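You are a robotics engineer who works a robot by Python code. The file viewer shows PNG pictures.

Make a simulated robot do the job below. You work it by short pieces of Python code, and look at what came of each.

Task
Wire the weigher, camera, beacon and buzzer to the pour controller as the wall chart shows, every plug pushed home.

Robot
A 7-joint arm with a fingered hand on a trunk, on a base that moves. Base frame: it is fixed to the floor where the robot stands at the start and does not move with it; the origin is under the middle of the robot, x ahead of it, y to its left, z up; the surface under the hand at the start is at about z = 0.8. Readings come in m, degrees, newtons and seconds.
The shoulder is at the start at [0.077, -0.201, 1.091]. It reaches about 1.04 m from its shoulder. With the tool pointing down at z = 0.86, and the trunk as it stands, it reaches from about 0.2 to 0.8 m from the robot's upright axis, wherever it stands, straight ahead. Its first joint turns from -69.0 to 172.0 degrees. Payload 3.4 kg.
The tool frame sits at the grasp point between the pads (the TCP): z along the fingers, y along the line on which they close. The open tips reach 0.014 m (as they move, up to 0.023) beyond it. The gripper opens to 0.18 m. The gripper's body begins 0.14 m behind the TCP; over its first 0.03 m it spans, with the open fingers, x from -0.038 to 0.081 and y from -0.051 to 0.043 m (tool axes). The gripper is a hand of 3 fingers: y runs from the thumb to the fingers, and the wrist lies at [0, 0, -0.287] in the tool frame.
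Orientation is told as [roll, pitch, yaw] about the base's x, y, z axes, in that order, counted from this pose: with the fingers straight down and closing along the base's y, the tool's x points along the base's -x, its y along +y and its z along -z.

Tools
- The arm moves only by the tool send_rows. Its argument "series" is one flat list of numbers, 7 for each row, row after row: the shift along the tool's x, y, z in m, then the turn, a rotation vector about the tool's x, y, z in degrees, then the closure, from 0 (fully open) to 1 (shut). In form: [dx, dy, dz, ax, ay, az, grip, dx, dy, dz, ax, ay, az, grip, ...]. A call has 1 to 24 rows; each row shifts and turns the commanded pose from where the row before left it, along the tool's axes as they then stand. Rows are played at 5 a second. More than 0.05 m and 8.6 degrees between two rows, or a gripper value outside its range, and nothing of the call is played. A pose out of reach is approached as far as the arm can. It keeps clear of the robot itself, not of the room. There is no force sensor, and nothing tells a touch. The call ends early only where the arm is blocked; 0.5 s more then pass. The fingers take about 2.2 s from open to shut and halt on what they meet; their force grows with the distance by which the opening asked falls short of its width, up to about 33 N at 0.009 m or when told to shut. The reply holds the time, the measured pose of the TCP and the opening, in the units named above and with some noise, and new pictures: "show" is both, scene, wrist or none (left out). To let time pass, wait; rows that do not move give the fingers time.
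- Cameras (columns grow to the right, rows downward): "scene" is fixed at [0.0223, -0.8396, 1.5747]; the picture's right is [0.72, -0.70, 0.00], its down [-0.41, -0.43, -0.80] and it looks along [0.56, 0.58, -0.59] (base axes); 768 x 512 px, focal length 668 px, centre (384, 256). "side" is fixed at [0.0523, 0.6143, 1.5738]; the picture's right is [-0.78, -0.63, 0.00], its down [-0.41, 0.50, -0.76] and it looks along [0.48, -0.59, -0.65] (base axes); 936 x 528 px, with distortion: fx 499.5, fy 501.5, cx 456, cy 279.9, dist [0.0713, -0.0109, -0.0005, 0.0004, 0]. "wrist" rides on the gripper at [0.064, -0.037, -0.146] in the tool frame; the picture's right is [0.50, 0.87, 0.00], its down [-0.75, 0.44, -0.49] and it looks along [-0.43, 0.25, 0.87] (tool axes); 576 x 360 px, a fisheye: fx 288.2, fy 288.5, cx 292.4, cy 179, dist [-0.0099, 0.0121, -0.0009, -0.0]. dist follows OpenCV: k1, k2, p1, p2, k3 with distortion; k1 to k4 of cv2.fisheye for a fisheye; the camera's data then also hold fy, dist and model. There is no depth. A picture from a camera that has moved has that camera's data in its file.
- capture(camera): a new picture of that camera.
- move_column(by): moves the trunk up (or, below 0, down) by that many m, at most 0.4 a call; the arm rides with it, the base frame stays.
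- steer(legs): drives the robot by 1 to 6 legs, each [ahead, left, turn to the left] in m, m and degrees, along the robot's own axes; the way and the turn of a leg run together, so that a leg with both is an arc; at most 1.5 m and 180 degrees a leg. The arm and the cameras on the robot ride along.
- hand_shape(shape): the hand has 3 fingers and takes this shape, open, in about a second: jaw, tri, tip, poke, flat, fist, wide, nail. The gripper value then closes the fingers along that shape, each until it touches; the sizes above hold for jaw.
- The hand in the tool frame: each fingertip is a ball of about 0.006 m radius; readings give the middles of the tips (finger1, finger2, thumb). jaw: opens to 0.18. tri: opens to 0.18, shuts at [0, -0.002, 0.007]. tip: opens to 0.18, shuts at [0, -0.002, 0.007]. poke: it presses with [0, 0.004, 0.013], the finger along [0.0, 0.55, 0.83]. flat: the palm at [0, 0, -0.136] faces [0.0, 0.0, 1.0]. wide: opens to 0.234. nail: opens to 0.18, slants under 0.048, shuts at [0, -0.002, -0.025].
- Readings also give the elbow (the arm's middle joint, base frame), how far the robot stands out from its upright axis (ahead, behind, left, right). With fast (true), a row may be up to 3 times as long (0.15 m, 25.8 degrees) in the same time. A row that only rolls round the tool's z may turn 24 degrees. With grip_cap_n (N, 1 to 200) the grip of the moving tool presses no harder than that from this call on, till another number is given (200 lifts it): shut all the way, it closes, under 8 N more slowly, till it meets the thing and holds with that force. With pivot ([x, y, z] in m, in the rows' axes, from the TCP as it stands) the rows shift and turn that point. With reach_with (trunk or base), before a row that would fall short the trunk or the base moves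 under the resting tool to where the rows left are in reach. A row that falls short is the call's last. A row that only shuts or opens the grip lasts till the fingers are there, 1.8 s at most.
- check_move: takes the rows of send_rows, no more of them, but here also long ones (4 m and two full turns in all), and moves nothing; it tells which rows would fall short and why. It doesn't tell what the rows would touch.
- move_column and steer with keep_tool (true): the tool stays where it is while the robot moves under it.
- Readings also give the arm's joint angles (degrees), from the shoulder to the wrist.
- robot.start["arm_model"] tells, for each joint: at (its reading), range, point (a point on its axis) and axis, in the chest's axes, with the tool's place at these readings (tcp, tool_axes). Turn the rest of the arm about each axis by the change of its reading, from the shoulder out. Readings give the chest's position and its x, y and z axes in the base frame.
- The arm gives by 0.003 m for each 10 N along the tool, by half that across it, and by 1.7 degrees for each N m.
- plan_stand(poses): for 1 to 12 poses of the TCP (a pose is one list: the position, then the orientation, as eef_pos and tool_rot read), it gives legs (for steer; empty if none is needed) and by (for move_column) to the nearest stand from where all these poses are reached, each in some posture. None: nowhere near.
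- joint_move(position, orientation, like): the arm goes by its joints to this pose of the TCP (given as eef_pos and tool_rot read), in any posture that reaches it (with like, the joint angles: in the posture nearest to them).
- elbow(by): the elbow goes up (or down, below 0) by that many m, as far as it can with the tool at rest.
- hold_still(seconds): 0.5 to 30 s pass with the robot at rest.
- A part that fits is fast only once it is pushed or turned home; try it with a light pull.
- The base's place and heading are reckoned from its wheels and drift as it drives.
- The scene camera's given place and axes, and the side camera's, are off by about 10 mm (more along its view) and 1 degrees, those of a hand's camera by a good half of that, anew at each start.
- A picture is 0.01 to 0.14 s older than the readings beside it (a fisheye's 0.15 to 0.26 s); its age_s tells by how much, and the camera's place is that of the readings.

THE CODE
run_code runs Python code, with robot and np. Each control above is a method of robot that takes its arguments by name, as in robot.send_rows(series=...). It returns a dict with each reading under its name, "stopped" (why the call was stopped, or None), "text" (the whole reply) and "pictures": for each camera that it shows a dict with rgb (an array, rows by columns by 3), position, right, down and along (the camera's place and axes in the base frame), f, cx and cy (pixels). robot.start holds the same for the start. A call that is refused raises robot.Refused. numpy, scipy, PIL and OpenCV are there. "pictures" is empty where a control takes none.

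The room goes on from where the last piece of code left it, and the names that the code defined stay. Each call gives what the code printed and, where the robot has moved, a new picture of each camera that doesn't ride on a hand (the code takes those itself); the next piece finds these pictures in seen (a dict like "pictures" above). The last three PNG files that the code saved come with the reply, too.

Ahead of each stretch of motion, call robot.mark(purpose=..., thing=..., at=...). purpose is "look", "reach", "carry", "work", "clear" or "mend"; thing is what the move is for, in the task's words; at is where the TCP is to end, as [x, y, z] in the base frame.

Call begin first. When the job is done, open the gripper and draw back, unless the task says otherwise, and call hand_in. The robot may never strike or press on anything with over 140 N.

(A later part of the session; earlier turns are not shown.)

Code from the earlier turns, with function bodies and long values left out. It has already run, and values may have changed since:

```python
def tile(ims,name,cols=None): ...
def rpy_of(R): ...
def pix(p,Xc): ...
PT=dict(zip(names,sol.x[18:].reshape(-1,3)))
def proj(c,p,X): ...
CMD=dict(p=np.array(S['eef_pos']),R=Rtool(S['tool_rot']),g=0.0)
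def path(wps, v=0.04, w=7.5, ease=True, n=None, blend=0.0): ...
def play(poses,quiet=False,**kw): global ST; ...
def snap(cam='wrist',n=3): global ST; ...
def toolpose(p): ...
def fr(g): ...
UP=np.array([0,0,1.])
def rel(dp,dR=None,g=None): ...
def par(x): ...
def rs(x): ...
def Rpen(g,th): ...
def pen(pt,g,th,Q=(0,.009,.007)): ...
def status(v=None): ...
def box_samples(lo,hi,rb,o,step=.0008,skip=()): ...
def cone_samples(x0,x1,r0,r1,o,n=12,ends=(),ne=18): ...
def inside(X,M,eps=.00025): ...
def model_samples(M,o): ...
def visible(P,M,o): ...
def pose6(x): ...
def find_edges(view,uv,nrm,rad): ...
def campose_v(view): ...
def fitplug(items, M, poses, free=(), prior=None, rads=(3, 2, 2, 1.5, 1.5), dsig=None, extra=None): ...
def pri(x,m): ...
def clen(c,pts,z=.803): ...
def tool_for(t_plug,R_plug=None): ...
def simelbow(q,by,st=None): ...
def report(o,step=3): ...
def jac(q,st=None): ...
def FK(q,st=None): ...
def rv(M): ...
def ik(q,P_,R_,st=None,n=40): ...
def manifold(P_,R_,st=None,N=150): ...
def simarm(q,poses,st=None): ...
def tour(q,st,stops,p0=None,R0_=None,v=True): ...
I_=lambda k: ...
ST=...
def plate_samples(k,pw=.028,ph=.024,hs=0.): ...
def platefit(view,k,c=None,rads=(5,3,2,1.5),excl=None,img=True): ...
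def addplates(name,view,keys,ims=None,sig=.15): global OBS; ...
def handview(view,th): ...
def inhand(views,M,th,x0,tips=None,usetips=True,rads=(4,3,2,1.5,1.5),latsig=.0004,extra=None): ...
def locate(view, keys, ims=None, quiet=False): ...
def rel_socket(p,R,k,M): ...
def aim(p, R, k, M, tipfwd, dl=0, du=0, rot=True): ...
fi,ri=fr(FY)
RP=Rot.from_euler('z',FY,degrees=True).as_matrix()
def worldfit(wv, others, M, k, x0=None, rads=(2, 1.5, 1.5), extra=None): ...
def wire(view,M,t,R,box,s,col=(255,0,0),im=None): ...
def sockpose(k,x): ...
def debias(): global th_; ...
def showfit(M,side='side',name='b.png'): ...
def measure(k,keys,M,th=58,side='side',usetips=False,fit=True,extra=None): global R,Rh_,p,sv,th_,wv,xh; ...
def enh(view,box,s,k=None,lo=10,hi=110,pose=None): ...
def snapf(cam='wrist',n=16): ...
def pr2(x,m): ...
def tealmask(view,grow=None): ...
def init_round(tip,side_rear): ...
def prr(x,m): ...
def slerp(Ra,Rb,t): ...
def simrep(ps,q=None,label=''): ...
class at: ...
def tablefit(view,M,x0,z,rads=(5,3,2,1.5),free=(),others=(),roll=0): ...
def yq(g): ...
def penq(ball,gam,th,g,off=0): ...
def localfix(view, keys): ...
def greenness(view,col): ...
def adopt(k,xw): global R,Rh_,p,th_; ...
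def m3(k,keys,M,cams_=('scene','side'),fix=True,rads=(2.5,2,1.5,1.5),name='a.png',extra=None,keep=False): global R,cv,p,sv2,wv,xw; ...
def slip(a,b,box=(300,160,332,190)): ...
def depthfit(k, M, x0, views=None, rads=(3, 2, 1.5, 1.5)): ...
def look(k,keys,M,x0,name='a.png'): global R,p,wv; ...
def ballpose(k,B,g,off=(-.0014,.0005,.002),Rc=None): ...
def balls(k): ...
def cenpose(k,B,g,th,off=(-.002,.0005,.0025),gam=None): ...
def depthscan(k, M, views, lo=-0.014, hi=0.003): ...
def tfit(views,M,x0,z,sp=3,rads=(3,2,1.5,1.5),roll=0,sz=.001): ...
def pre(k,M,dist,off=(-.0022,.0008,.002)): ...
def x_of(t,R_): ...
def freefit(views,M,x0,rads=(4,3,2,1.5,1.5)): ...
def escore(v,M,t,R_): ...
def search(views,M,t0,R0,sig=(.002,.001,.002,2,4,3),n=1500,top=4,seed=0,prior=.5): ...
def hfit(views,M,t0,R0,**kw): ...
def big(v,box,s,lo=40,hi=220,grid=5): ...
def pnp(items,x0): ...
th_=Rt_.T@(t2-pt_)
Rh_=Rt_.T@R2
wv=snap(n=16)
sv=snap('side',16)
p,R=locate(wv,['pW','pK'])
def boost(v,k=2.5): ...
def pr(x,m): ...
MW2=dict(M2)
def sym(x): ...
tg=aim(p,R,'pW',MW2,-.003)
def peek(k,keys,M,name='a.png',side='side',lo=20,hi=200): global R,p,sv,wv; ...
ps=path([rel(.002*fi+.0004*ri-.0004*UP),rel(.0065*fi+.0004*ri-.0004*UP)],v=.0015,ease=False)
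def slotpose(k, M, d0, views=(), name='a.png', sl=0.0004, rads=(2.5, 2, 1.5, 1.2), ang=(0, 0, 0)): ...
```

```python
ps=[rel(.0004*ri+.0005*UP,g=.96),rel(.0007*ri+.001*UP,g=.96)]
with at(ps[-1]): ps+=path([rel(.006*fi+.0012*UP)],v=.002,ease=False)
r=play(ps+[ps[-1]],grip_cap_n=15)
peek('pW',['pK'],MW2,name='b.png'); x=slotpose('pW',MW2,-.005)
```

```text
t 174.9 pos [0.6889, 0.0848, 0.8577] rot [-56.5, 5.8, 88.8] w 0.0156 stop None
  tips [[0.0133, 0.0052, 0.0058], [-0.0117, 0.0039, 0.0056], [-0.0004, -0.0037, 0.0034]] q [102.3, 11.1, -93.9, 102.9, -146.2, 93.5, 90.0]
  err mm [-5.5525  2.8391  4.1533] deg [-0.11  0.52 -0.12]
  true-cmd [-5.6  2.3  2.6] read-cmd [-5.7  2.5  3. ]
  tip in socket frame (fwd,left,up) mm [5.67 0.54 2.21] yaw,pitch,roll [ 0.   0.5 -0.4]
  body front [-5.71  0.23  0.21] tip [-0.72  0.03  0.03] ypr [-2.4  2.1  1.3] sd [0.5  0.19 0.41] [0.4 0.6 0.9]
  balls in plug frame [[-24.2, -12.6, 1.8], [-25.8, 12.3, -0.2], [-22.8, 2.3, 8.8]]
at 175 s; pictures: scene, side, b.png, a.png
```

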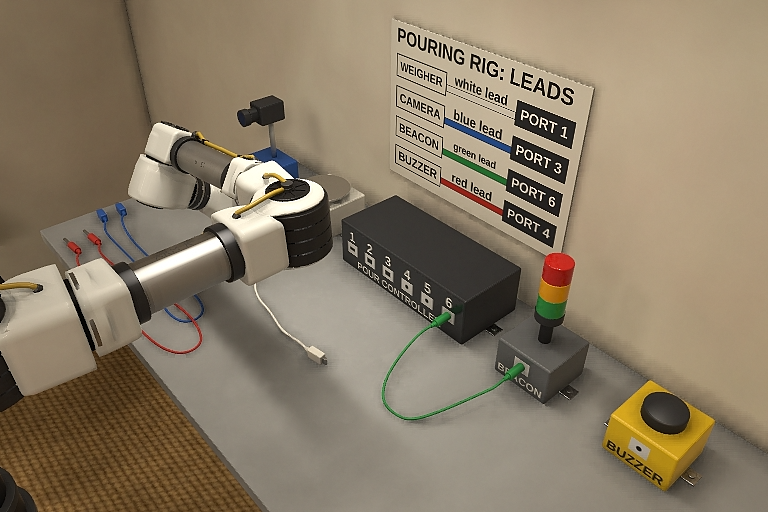

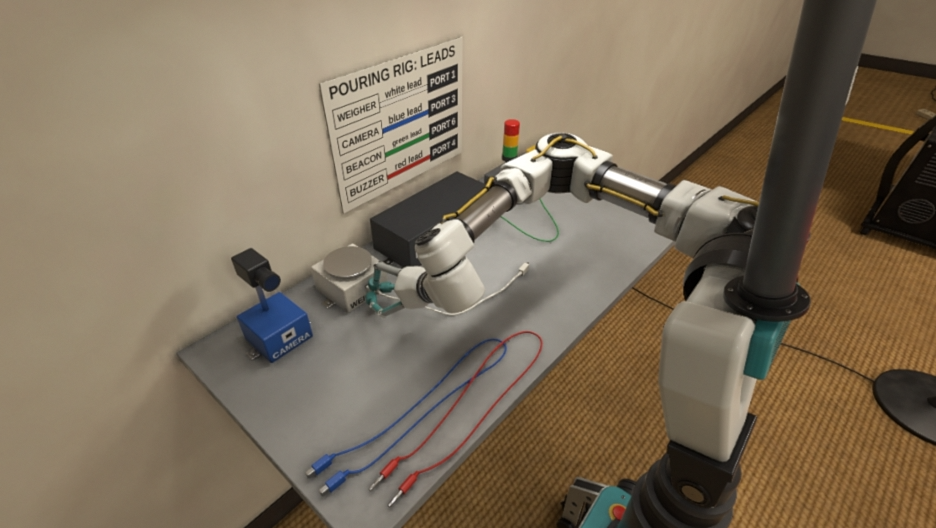

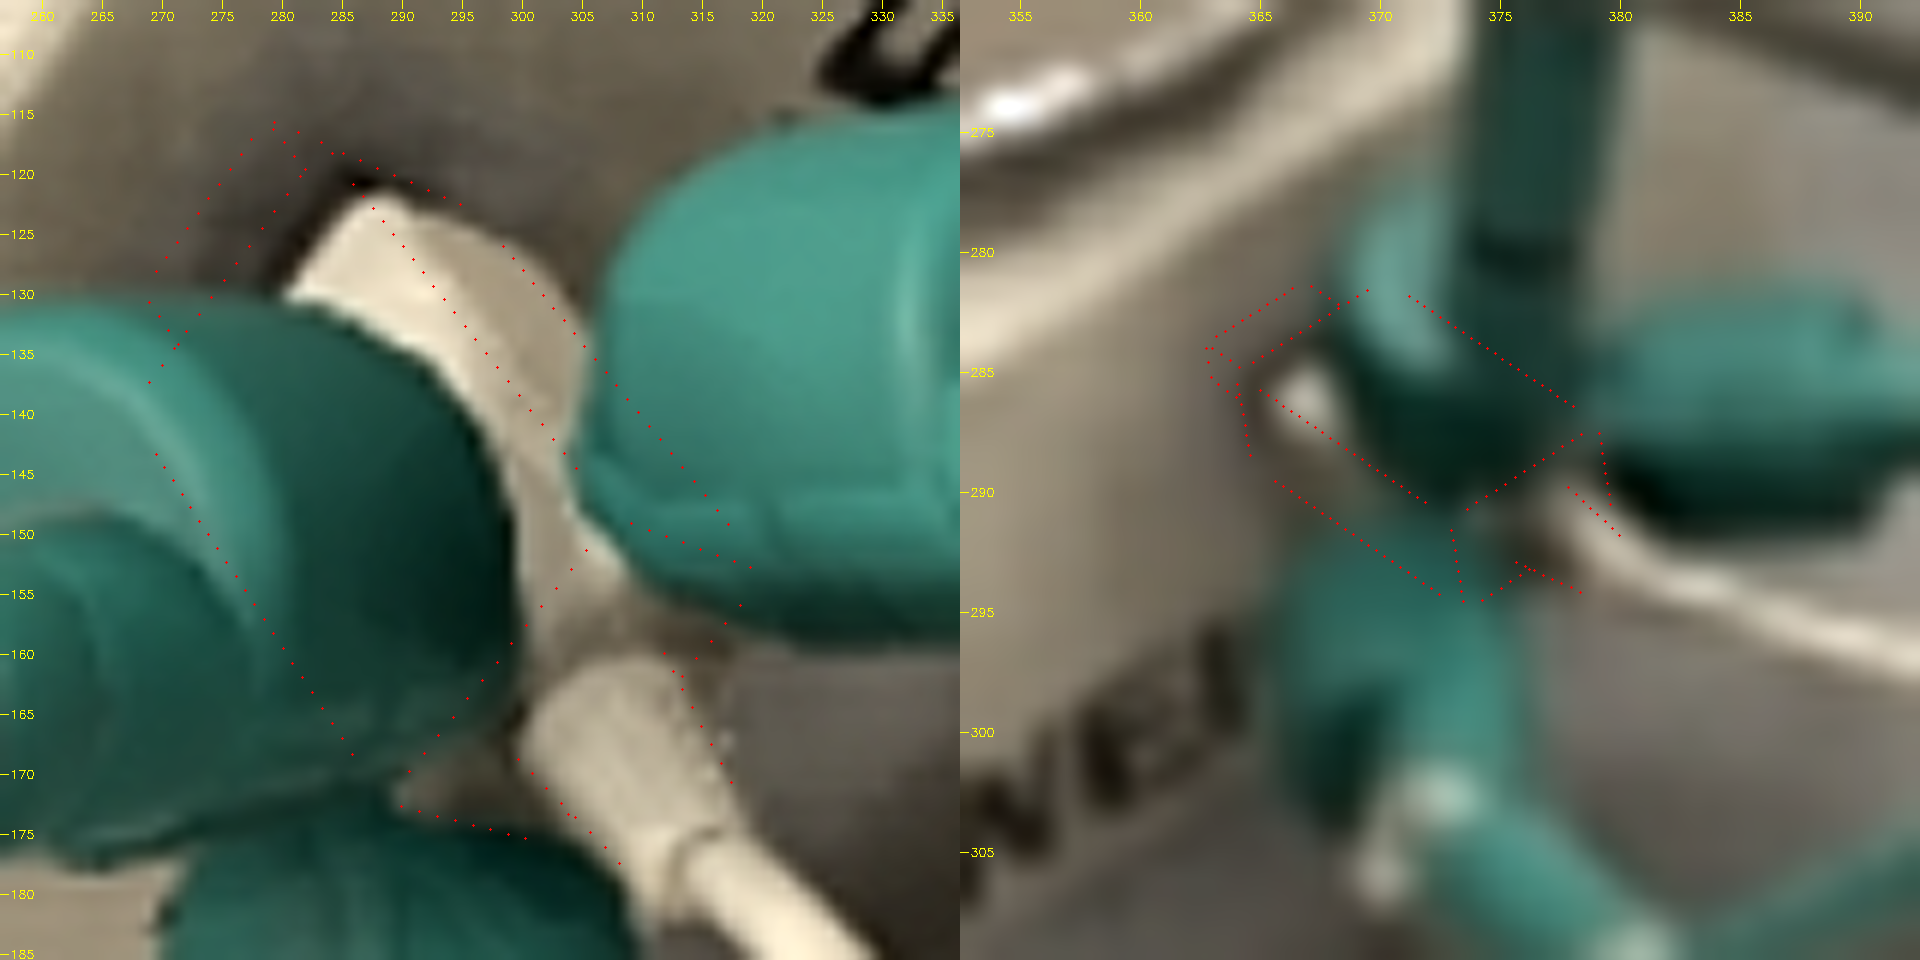

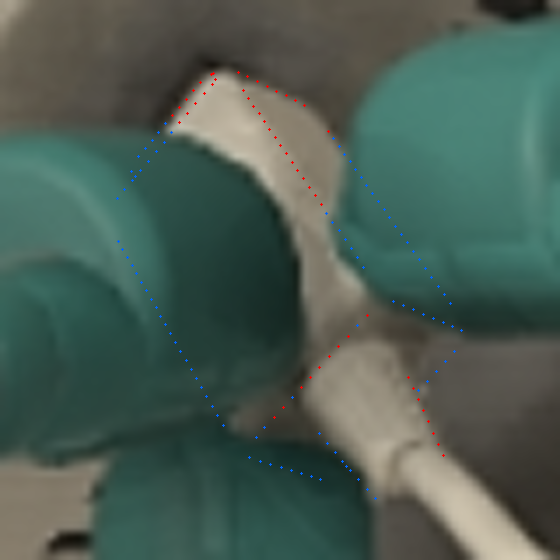

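```python
ps=path([rel(.004*fi+.0018*ri+.0002*UP)],v=.0015,ease=False)
r=play(ps+[ps[-1]],grip_cap_n=19)
peek('pW',['pK'],MW2,name='b.png'); x=slotpose('pW',MW2,-.004)
```

```text
t 176.0 pos [0.6914, 0.0828, 0.8564] rot [-56.4, 5.7, 89.0] w 0.0155 stop None
  tips [[0.0133, 0.0052, 0.0058], [-0.0117, 0.0039, 0.0056], [0.0005, -0.0015, 0.0017]] q [102.3, 11.4, -93.8, 102.5, -146.0, 92.9, 89.4]
  err mm [-6.9248  2.8995  2.6533] deg [-0.01  0.62  0.07]
  true-cmd [-7.   3.1  3. ] read-cmd [-7.   3.2  3.2]
  tip in socket frame (fwd,left,up) mm [ 8.27 -0.35  2.6 ] yaw,pitch,roll [ 0.1  0.7 -0.4]
  body front [-3.55  0.09  0.04] tip [0.45 0.01 0.01] ypr [-1.2  0.4  1. ] sd [0.47 0.19 0.39] [0.4 0.7 1. ]
  balls in plug frame [[-23.9, -12.8, 3.2], [-25.1, 12.1, 1.4], [-24.6, 0.8, 9.5]]
at 176 s; pictures: scene, side, b.png, a.png
```

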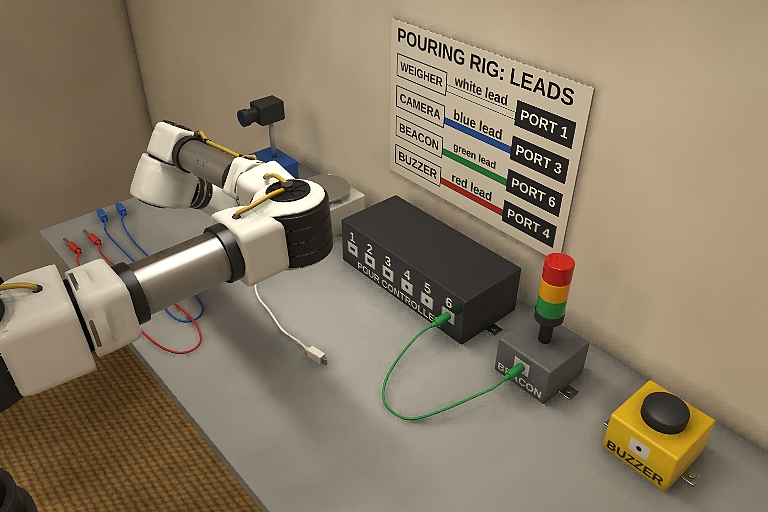

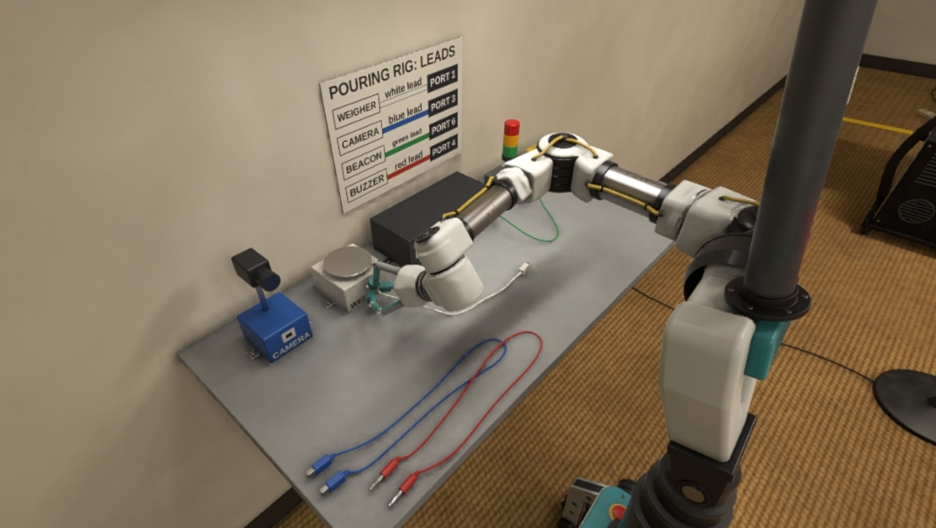

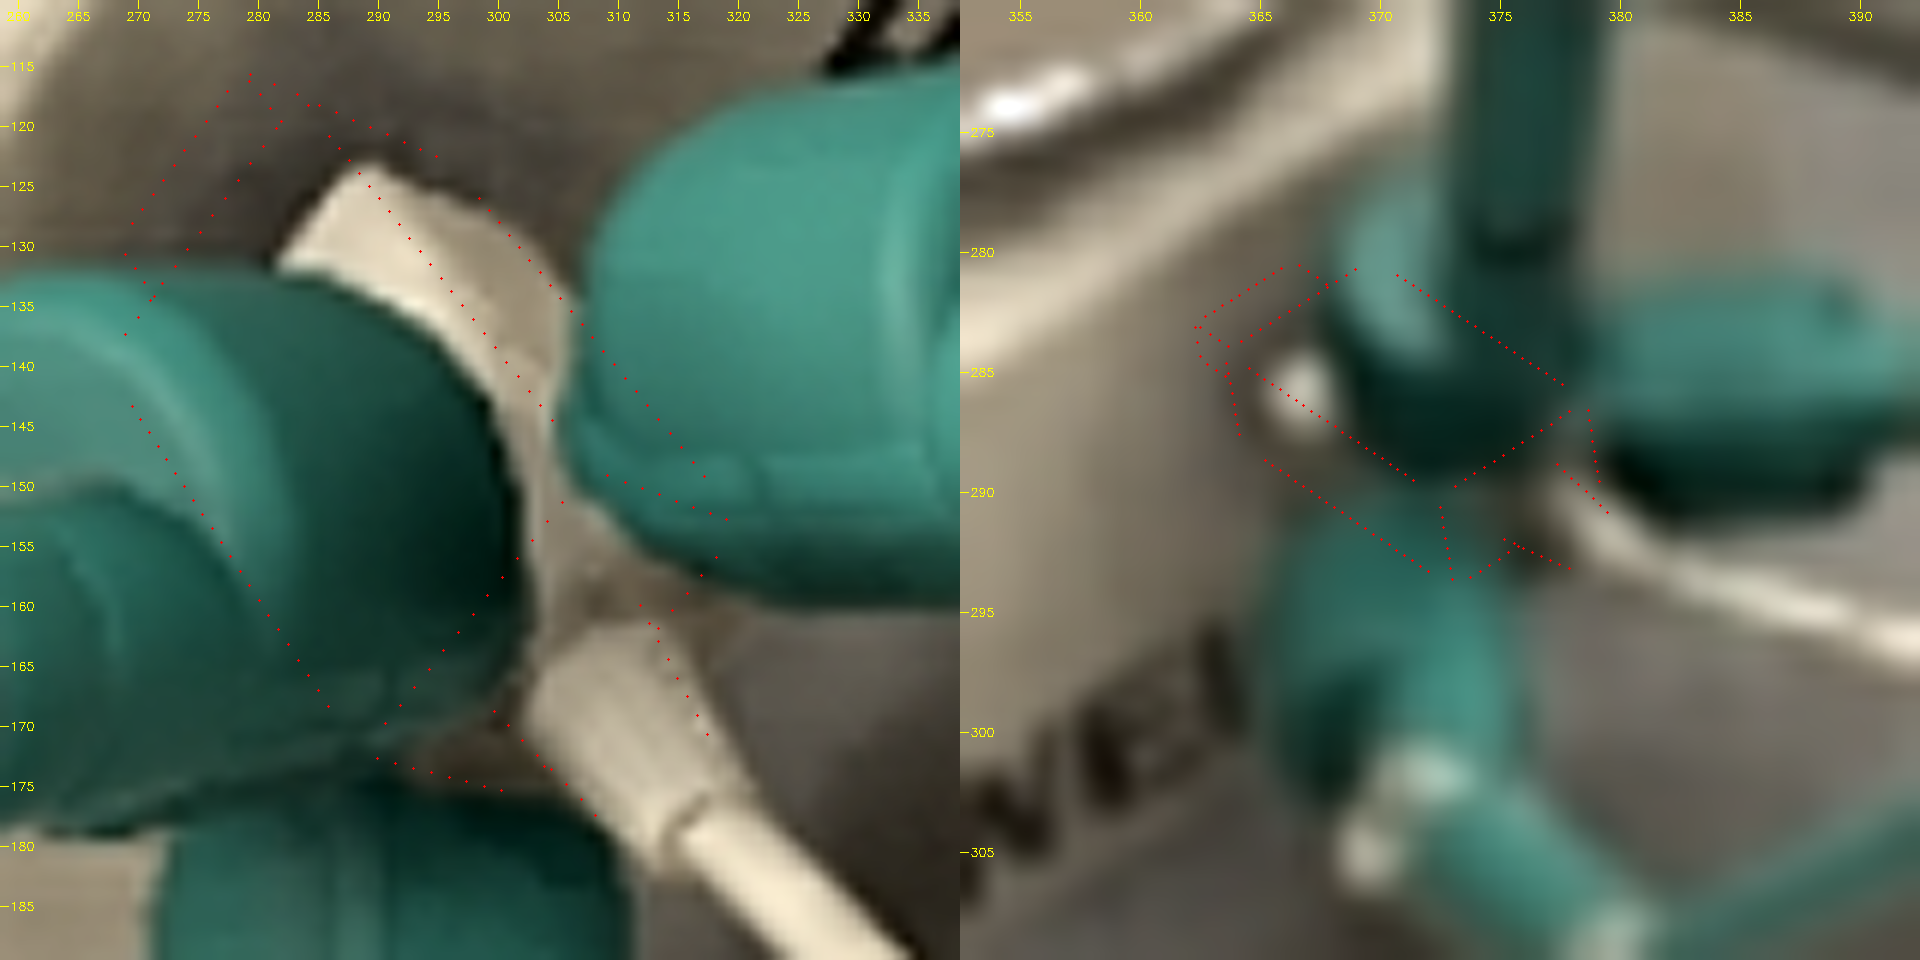

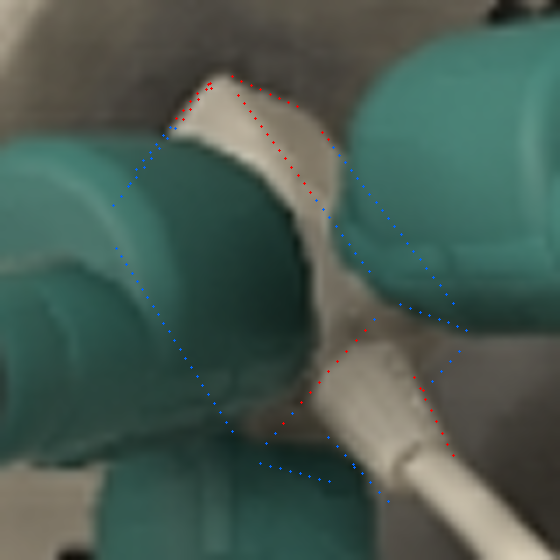

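```python
ps=path([rel(.006*fi+.0008*ri-.0005*UP)],v=.002,ease=False)
r=play(ps+[ps[-1]])
peek('pW',['pK'],MW2,name='b.png'); x=slotpose('pW',MW2,-.001)
```

```text
t 177.3 pos [0.6964, 0.0835, 0.8566] rot [-56.3, 5.7, 89.0] w 0.0155 stop None
  tips [[0.0136, 0.007, 0.0061], [-0.0115, 0.0059, 0.0067], [-0.0002, -0.0011, 0.0017]] q [102.2, 11.6, -93.8, 101.9, -146.0, 92.1, 88.9]
  err mm [-7.8588  4.7944  3.3533] deg [-0.01  0.72  0.06]
  true-cmd [-8.4  3.8  2.8] read-cmd [-7.2  3.5  3.4]
  tip in socket frame (fwd,left,up) mm [12.92 -0.41  1.9 ] yaw,pitch,roll [ 0.1  0.7 -0.4]
  body front [0.09 0.32 0.12] tip [1.09 0.33 0.16] ypr [ 1.  -2.3 -0.8] sd [0.51 0.2  0.36] [0.5 0.9 1.1]
  balls in plug frame [[-24.0, -12.8, 1.5], [-23.8, 12.2, -0.1], [-23.3, 1.7, 9.4]]
at 177 s; pictures: scene, side, b.png, a.png
```

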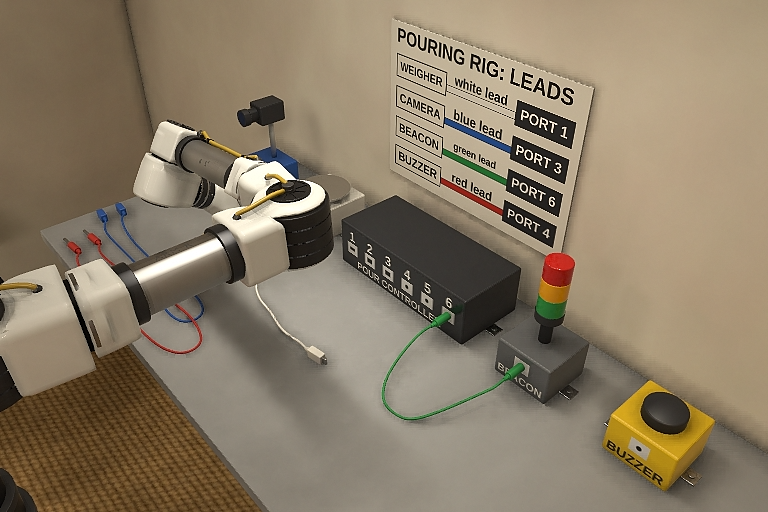

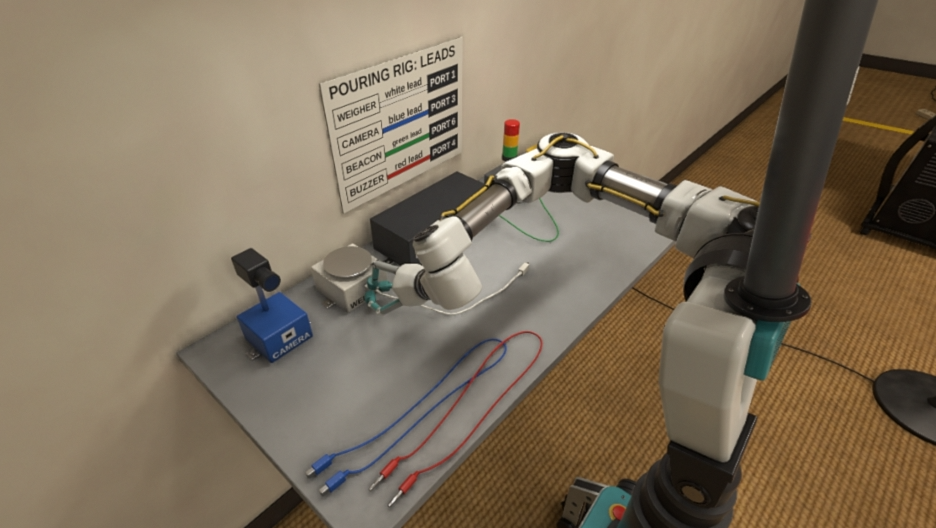

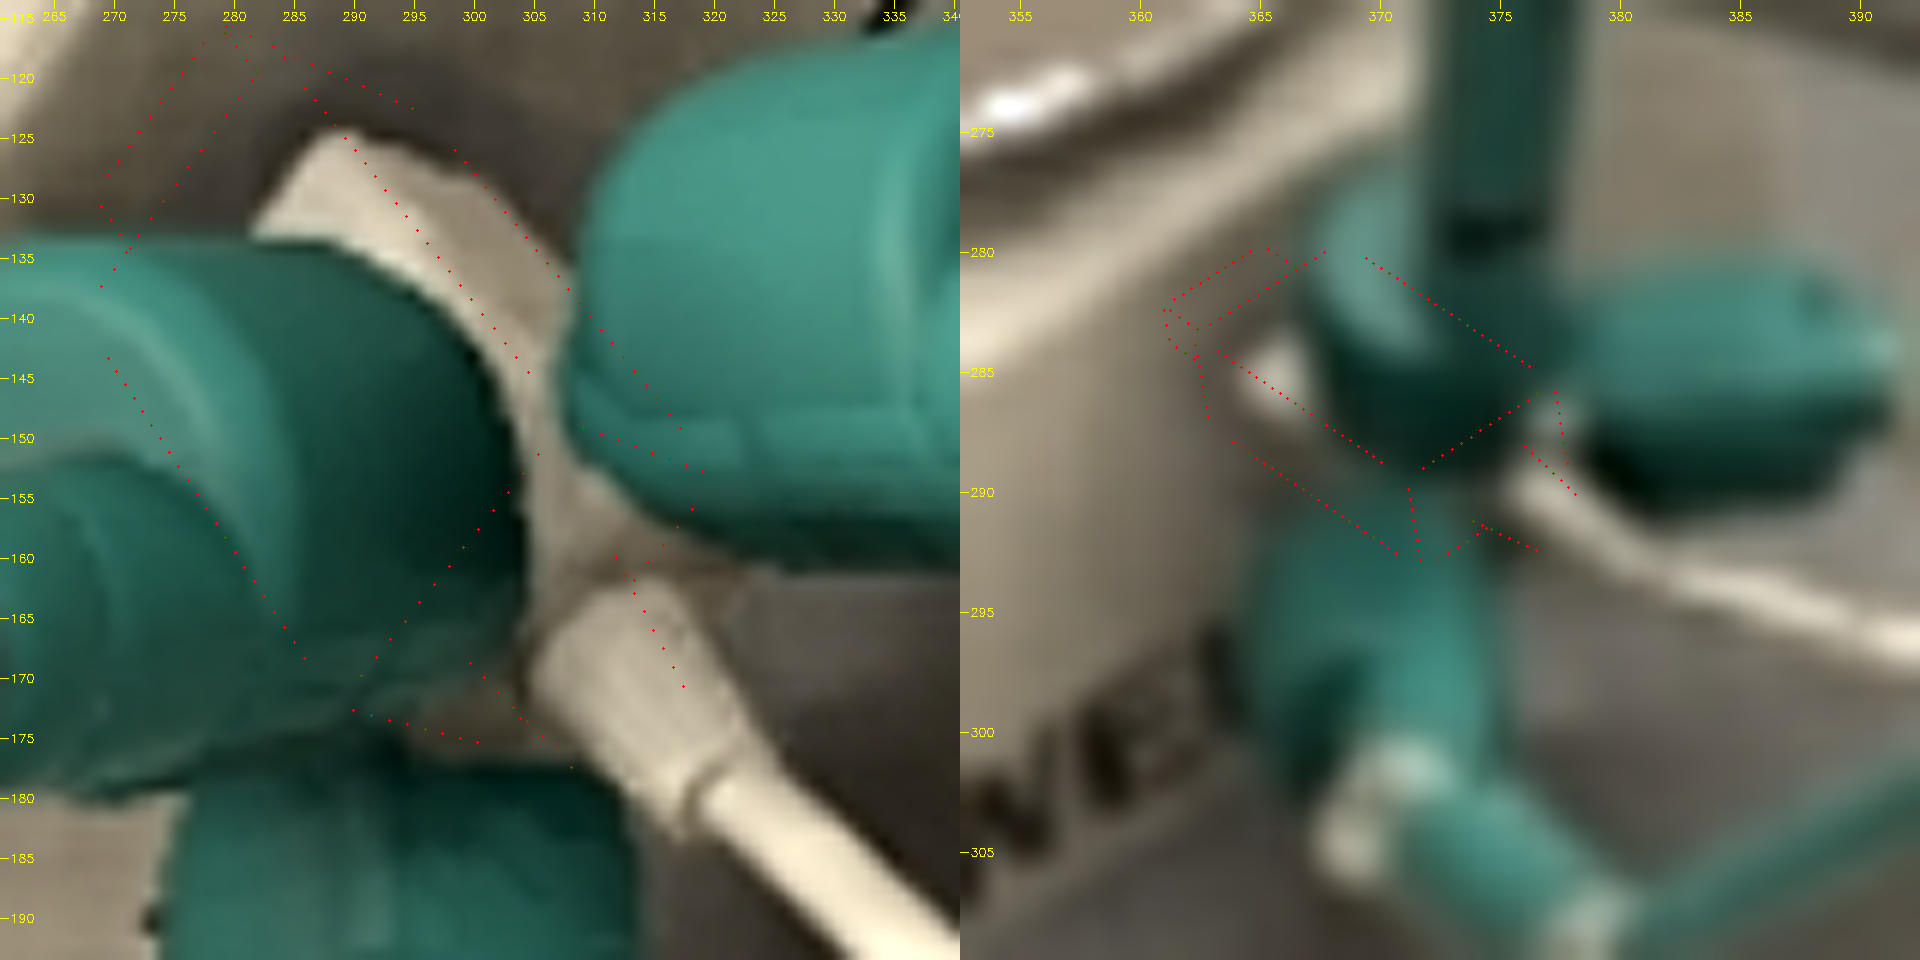

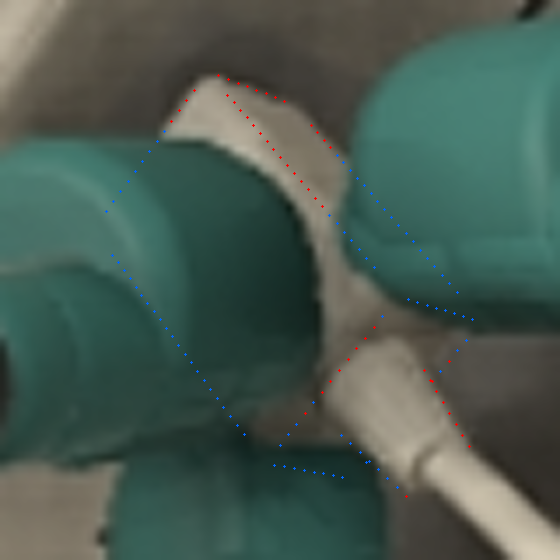

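```python
ps=path([rel(.0025*fi+.0003*UP)],v=.0015,ease=False); r=play(ps+[ps[-1]])
peek('pW',['pK'],MW2,name='b.png'); x=slotpose('pW',MW2,-.0005)
```

```text
t 178.4 pos [0.6972, 0.0827, 0.8571] rot [-56.2, 5.8, 89.0] w 0.0163 stop None
  tips [[0.0121, 0.0085, 0.0058], [-0.0118, 0.0053, 0.0052], [0.0, 0.0004, 0.0013]] q [102.2, 11.7, -93.7, 101.6, -145.9, 91.8, 88.6]
  err mm [-9.5533  4.1597  3.5533] deg [-0.11  0.82  0.05]
  true-cmd [-9.6  3.5  2.4] read-cmd [-9.2  3.   1.9]
  tip in socket frame (fwd,left,up) mm [14.22 -0.68  1.81] yaw,pitch,roll [ 0.2  0.7 -0.3]
  body front [-0.19  0.08 -0.06] tip [ 0.31  0.09 -0.06] ypr [1.3 0.9 0. ] sd [0.5  0.2  0.38] [0.5 0.9 1.1]
  balls in plug frame [[-23.6, -11.4, -0.8], [-23.0, 12.7, -0.2], [-23.4, 1.6, 7.2]]
at 178 s; pictures: scene, side, b.png, a.png
```

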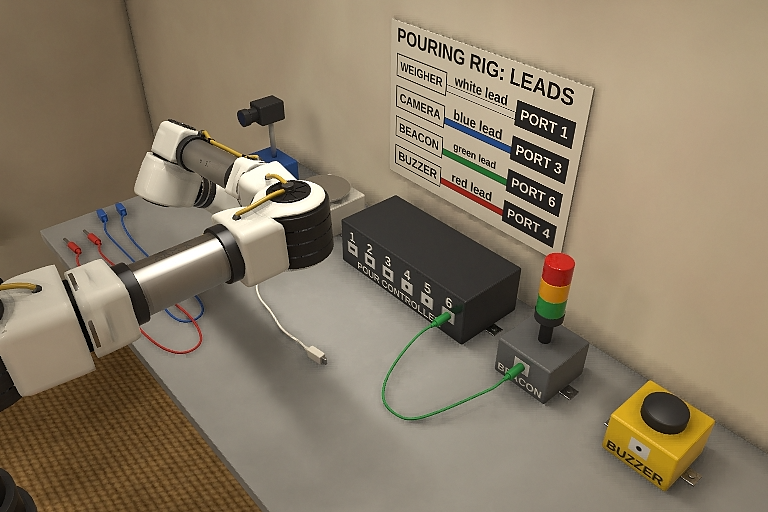

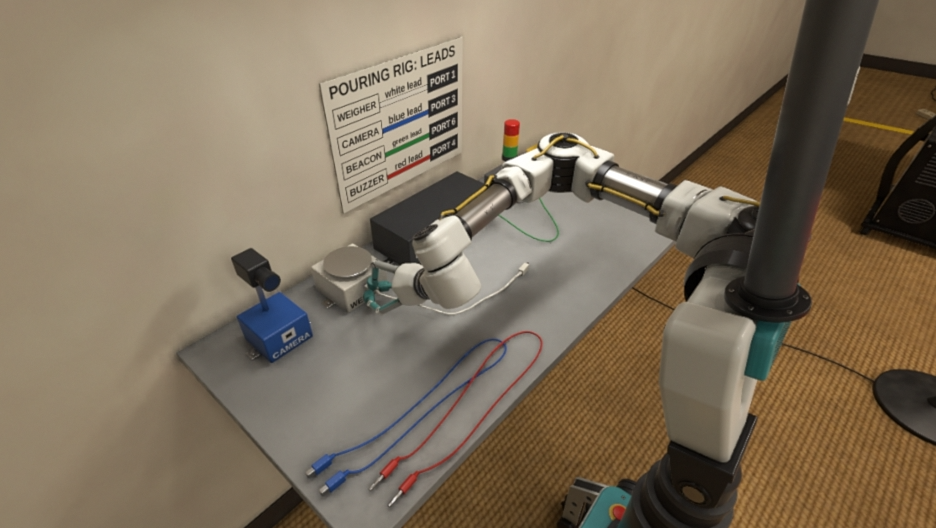

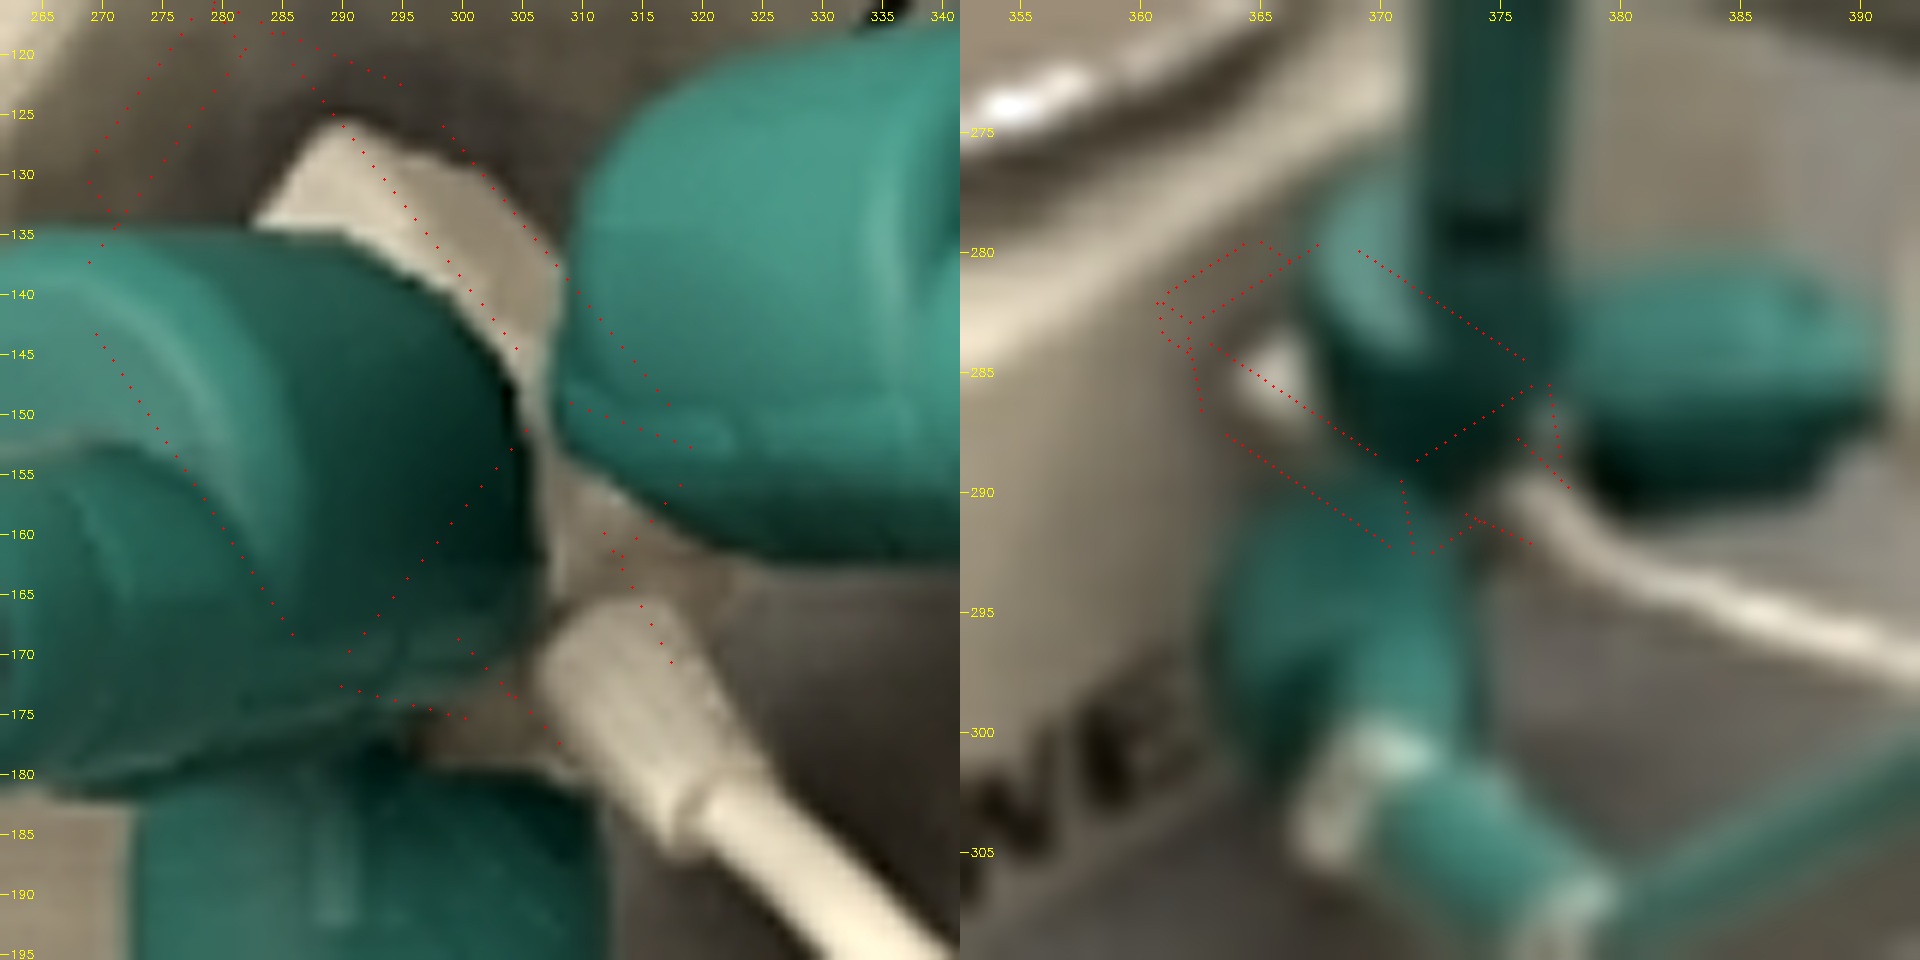

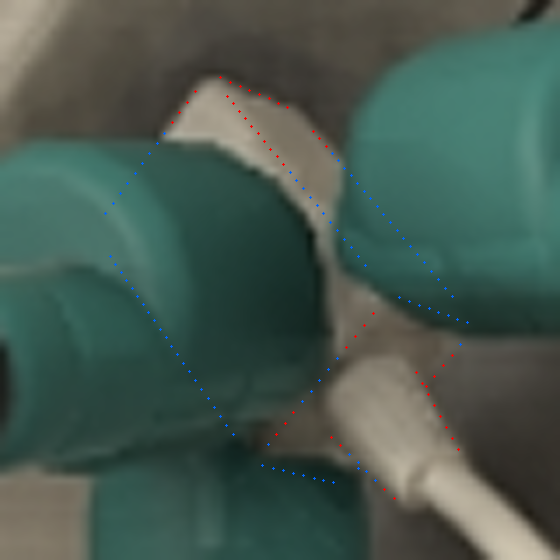

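```python
ps=path([rel(-.0135*fi-.0025*ri-.002*UP)],v=.003,ease=False); r=play(ps+[ps[-1]],grip_cap_n=9)
peek('pW',['pK'],MW2,name='b.png'); x=slotpose('pW',MW2,-.0005)
```

```text
t 180.0 pos [0.6936, 0.083, 0.8554] rot [-56.8, 5.8, 88.8] w 0.0144 stop None
  tips [[0.0128, 0.0062, 0.007], [-0.0129, 0.0026, 0.007], [0.0001, -0.0039, 0.0029]] q [102.0, 11.3, -93.9, 102.6, -146.8, 93.2, 89.7]
  err mm [0.1519 1.0727 3.8533] deg [-0.12  0.22 -0.09]
  true-cmd [0.3 0.2 3.6] read-cmd [0.1 0.6 4.1]
  tip in socket frame (fwd,left,up) mm [10.57 -1.68  1.26] yaw,pitch,roll [-0.1  0.3 -0.4]
  body front [ 0.78 -0.13 -0.12] tip [ 1.28 -0.12 -0.1 ] ypr [ 0.4 -1.6 -0.7] sd [0.51 0.19 0.36] [0.4 0.8 1. ]
  balls in plug frame [[-25.8, -12.8, 0.7], [-24.8, 13.1, 1.3], [-24.0, 0.8, 10.2]]
at 180 s; pictures: scene, side, b.png, a.png
```

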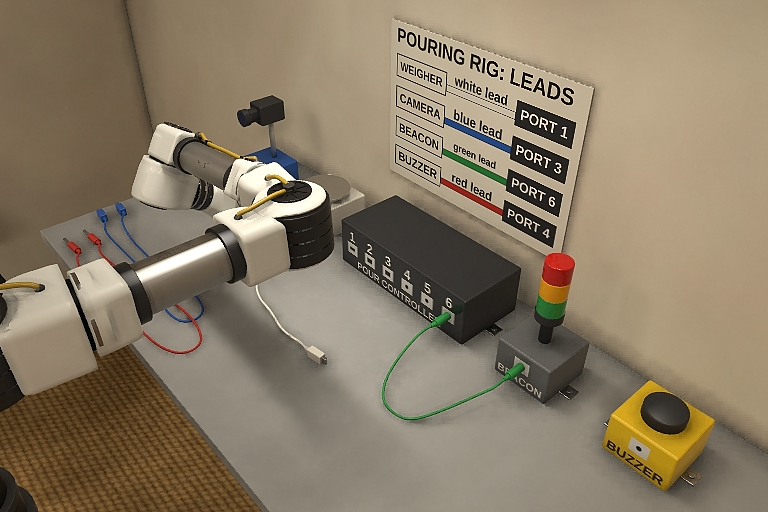

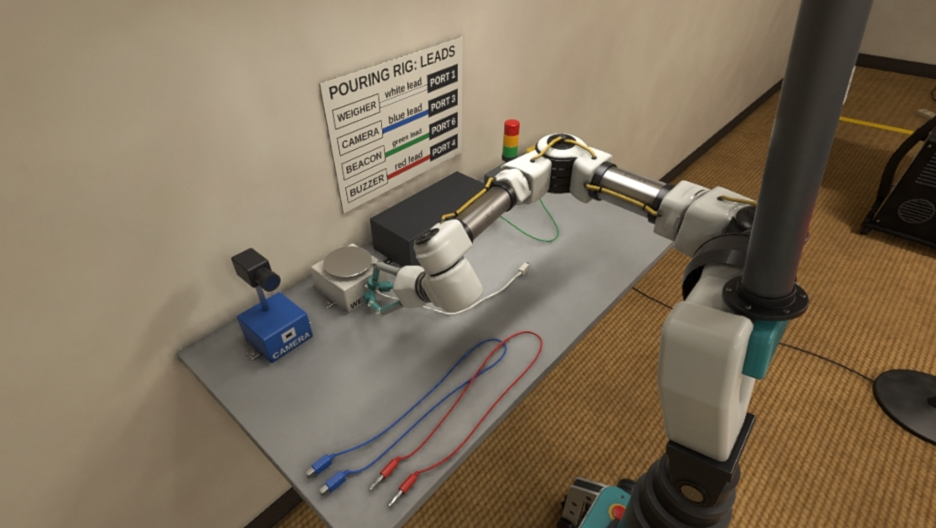

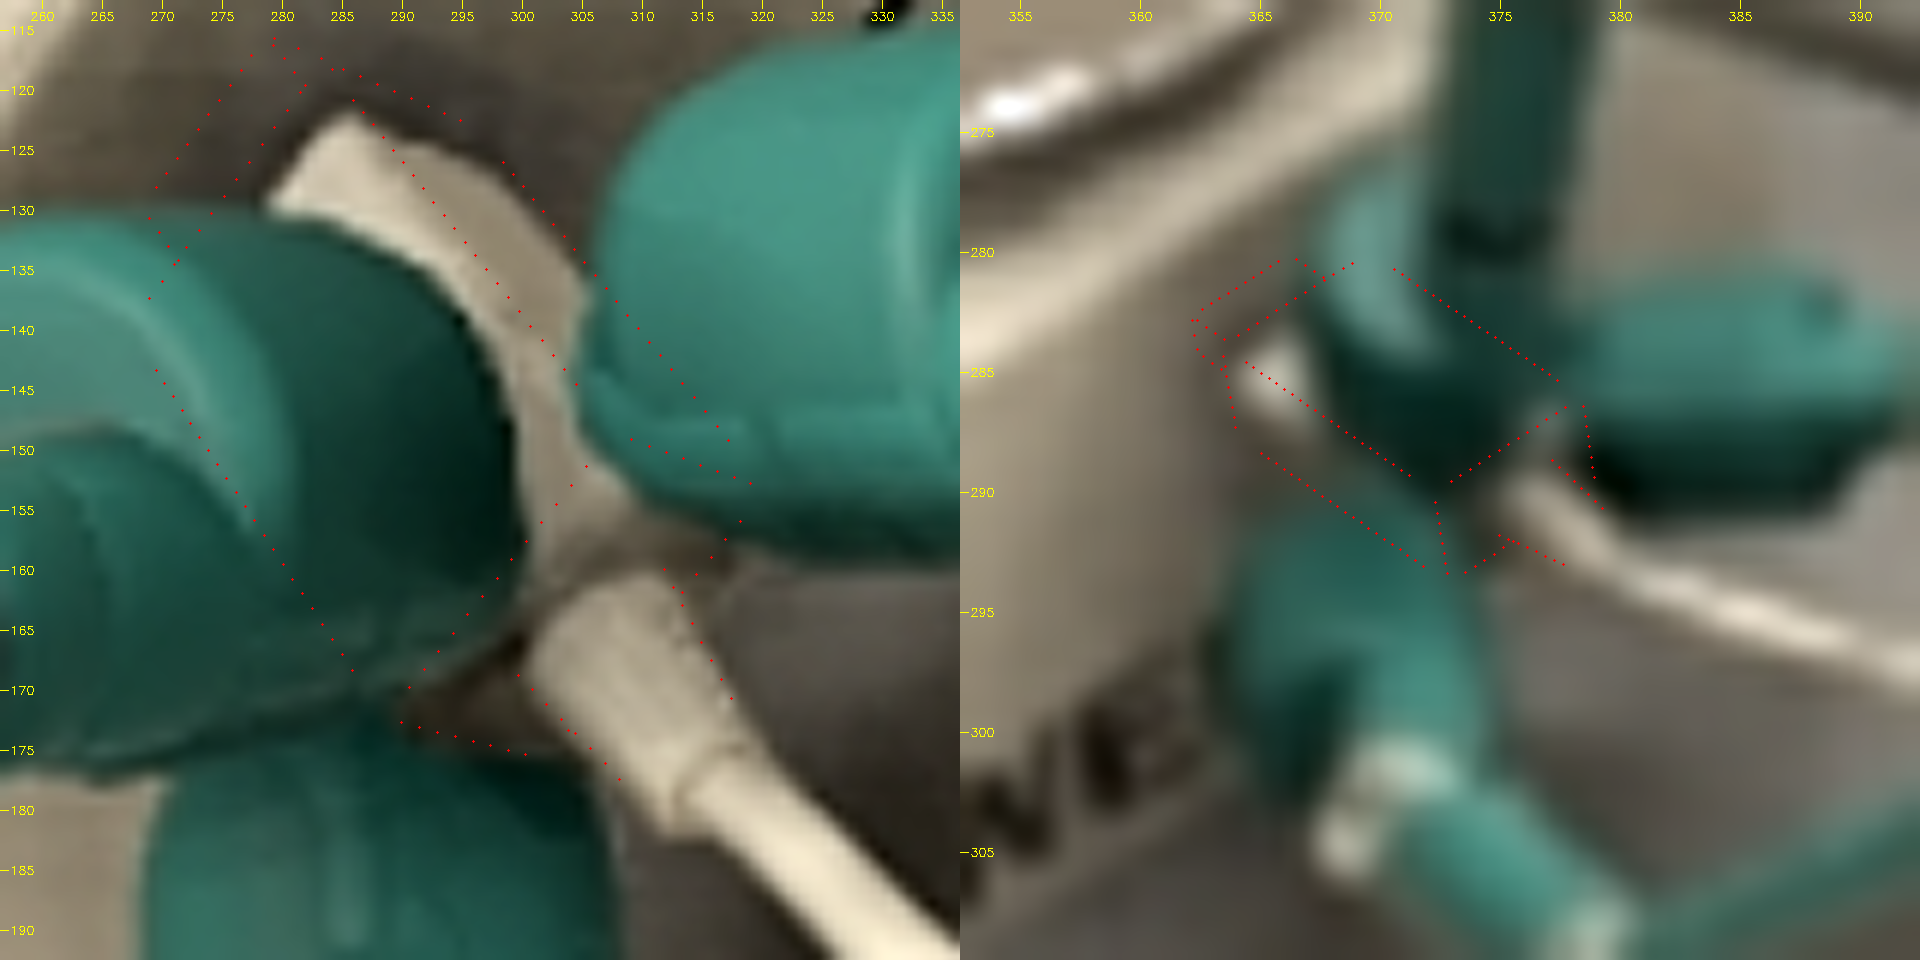

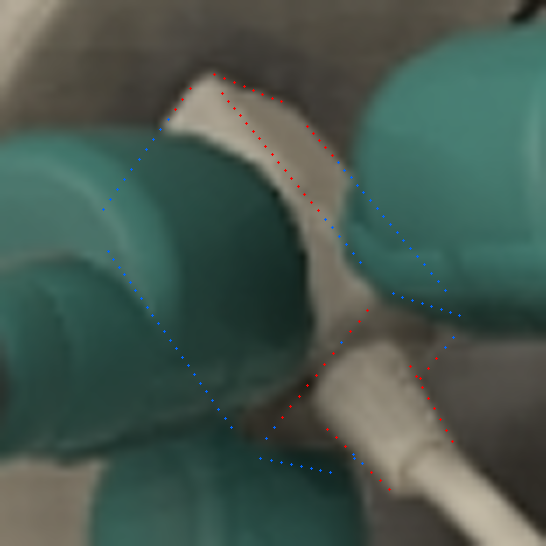

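```python
s0=sv; r=play([rel(-.001*fi),rel(-.002*fi),rel(-.002*fi)])
peek('pW',['pK'],MW2,name='b.png'); x=slotpose('pW',MW2,-.0005,name=None)
```

```text
t 180.7 pos [0.6933, 0.0828, 0.8553] rot [-56.8, 5.8, 88.8] w 0.0148 stop None
  tips [[0.0128, 0.0062, 0.007], [-0.0129, 0.0026, 0.007], [-0.0002, -0.0028, 0.0032]] q [102.0, 11.3, -93.9, 102.8, -146.9, 93.4, 89.9]
  err mm [1.8475 0.7405 3.7533] deg [-0.12  0.22 -0.09]
  true-cmd [2.  0.1 3.7] read-cmd [1.9 0.4 4. ]
  tip in socket frame (fwd,left,up) mm [10.3  -1.81  1.39] yaw,pitch,roll [-0.2  0.2 -0.4]
  body front [ 0.78 -0.15 -0.1 ] tip [ 1.28 -0.15 -0.08] ypr [ 0.3 -1.9 -0.7] sd [0.5  0.19 0.36] [0.4 0.9 0.9]
  balls in plug frame [[-26.1, -13.0, 0.9], [-25.1, 12.9, 1.6], [-24.6, 0.9, 9.3]]
at 181 s; pictures: scene, side, b.png
```

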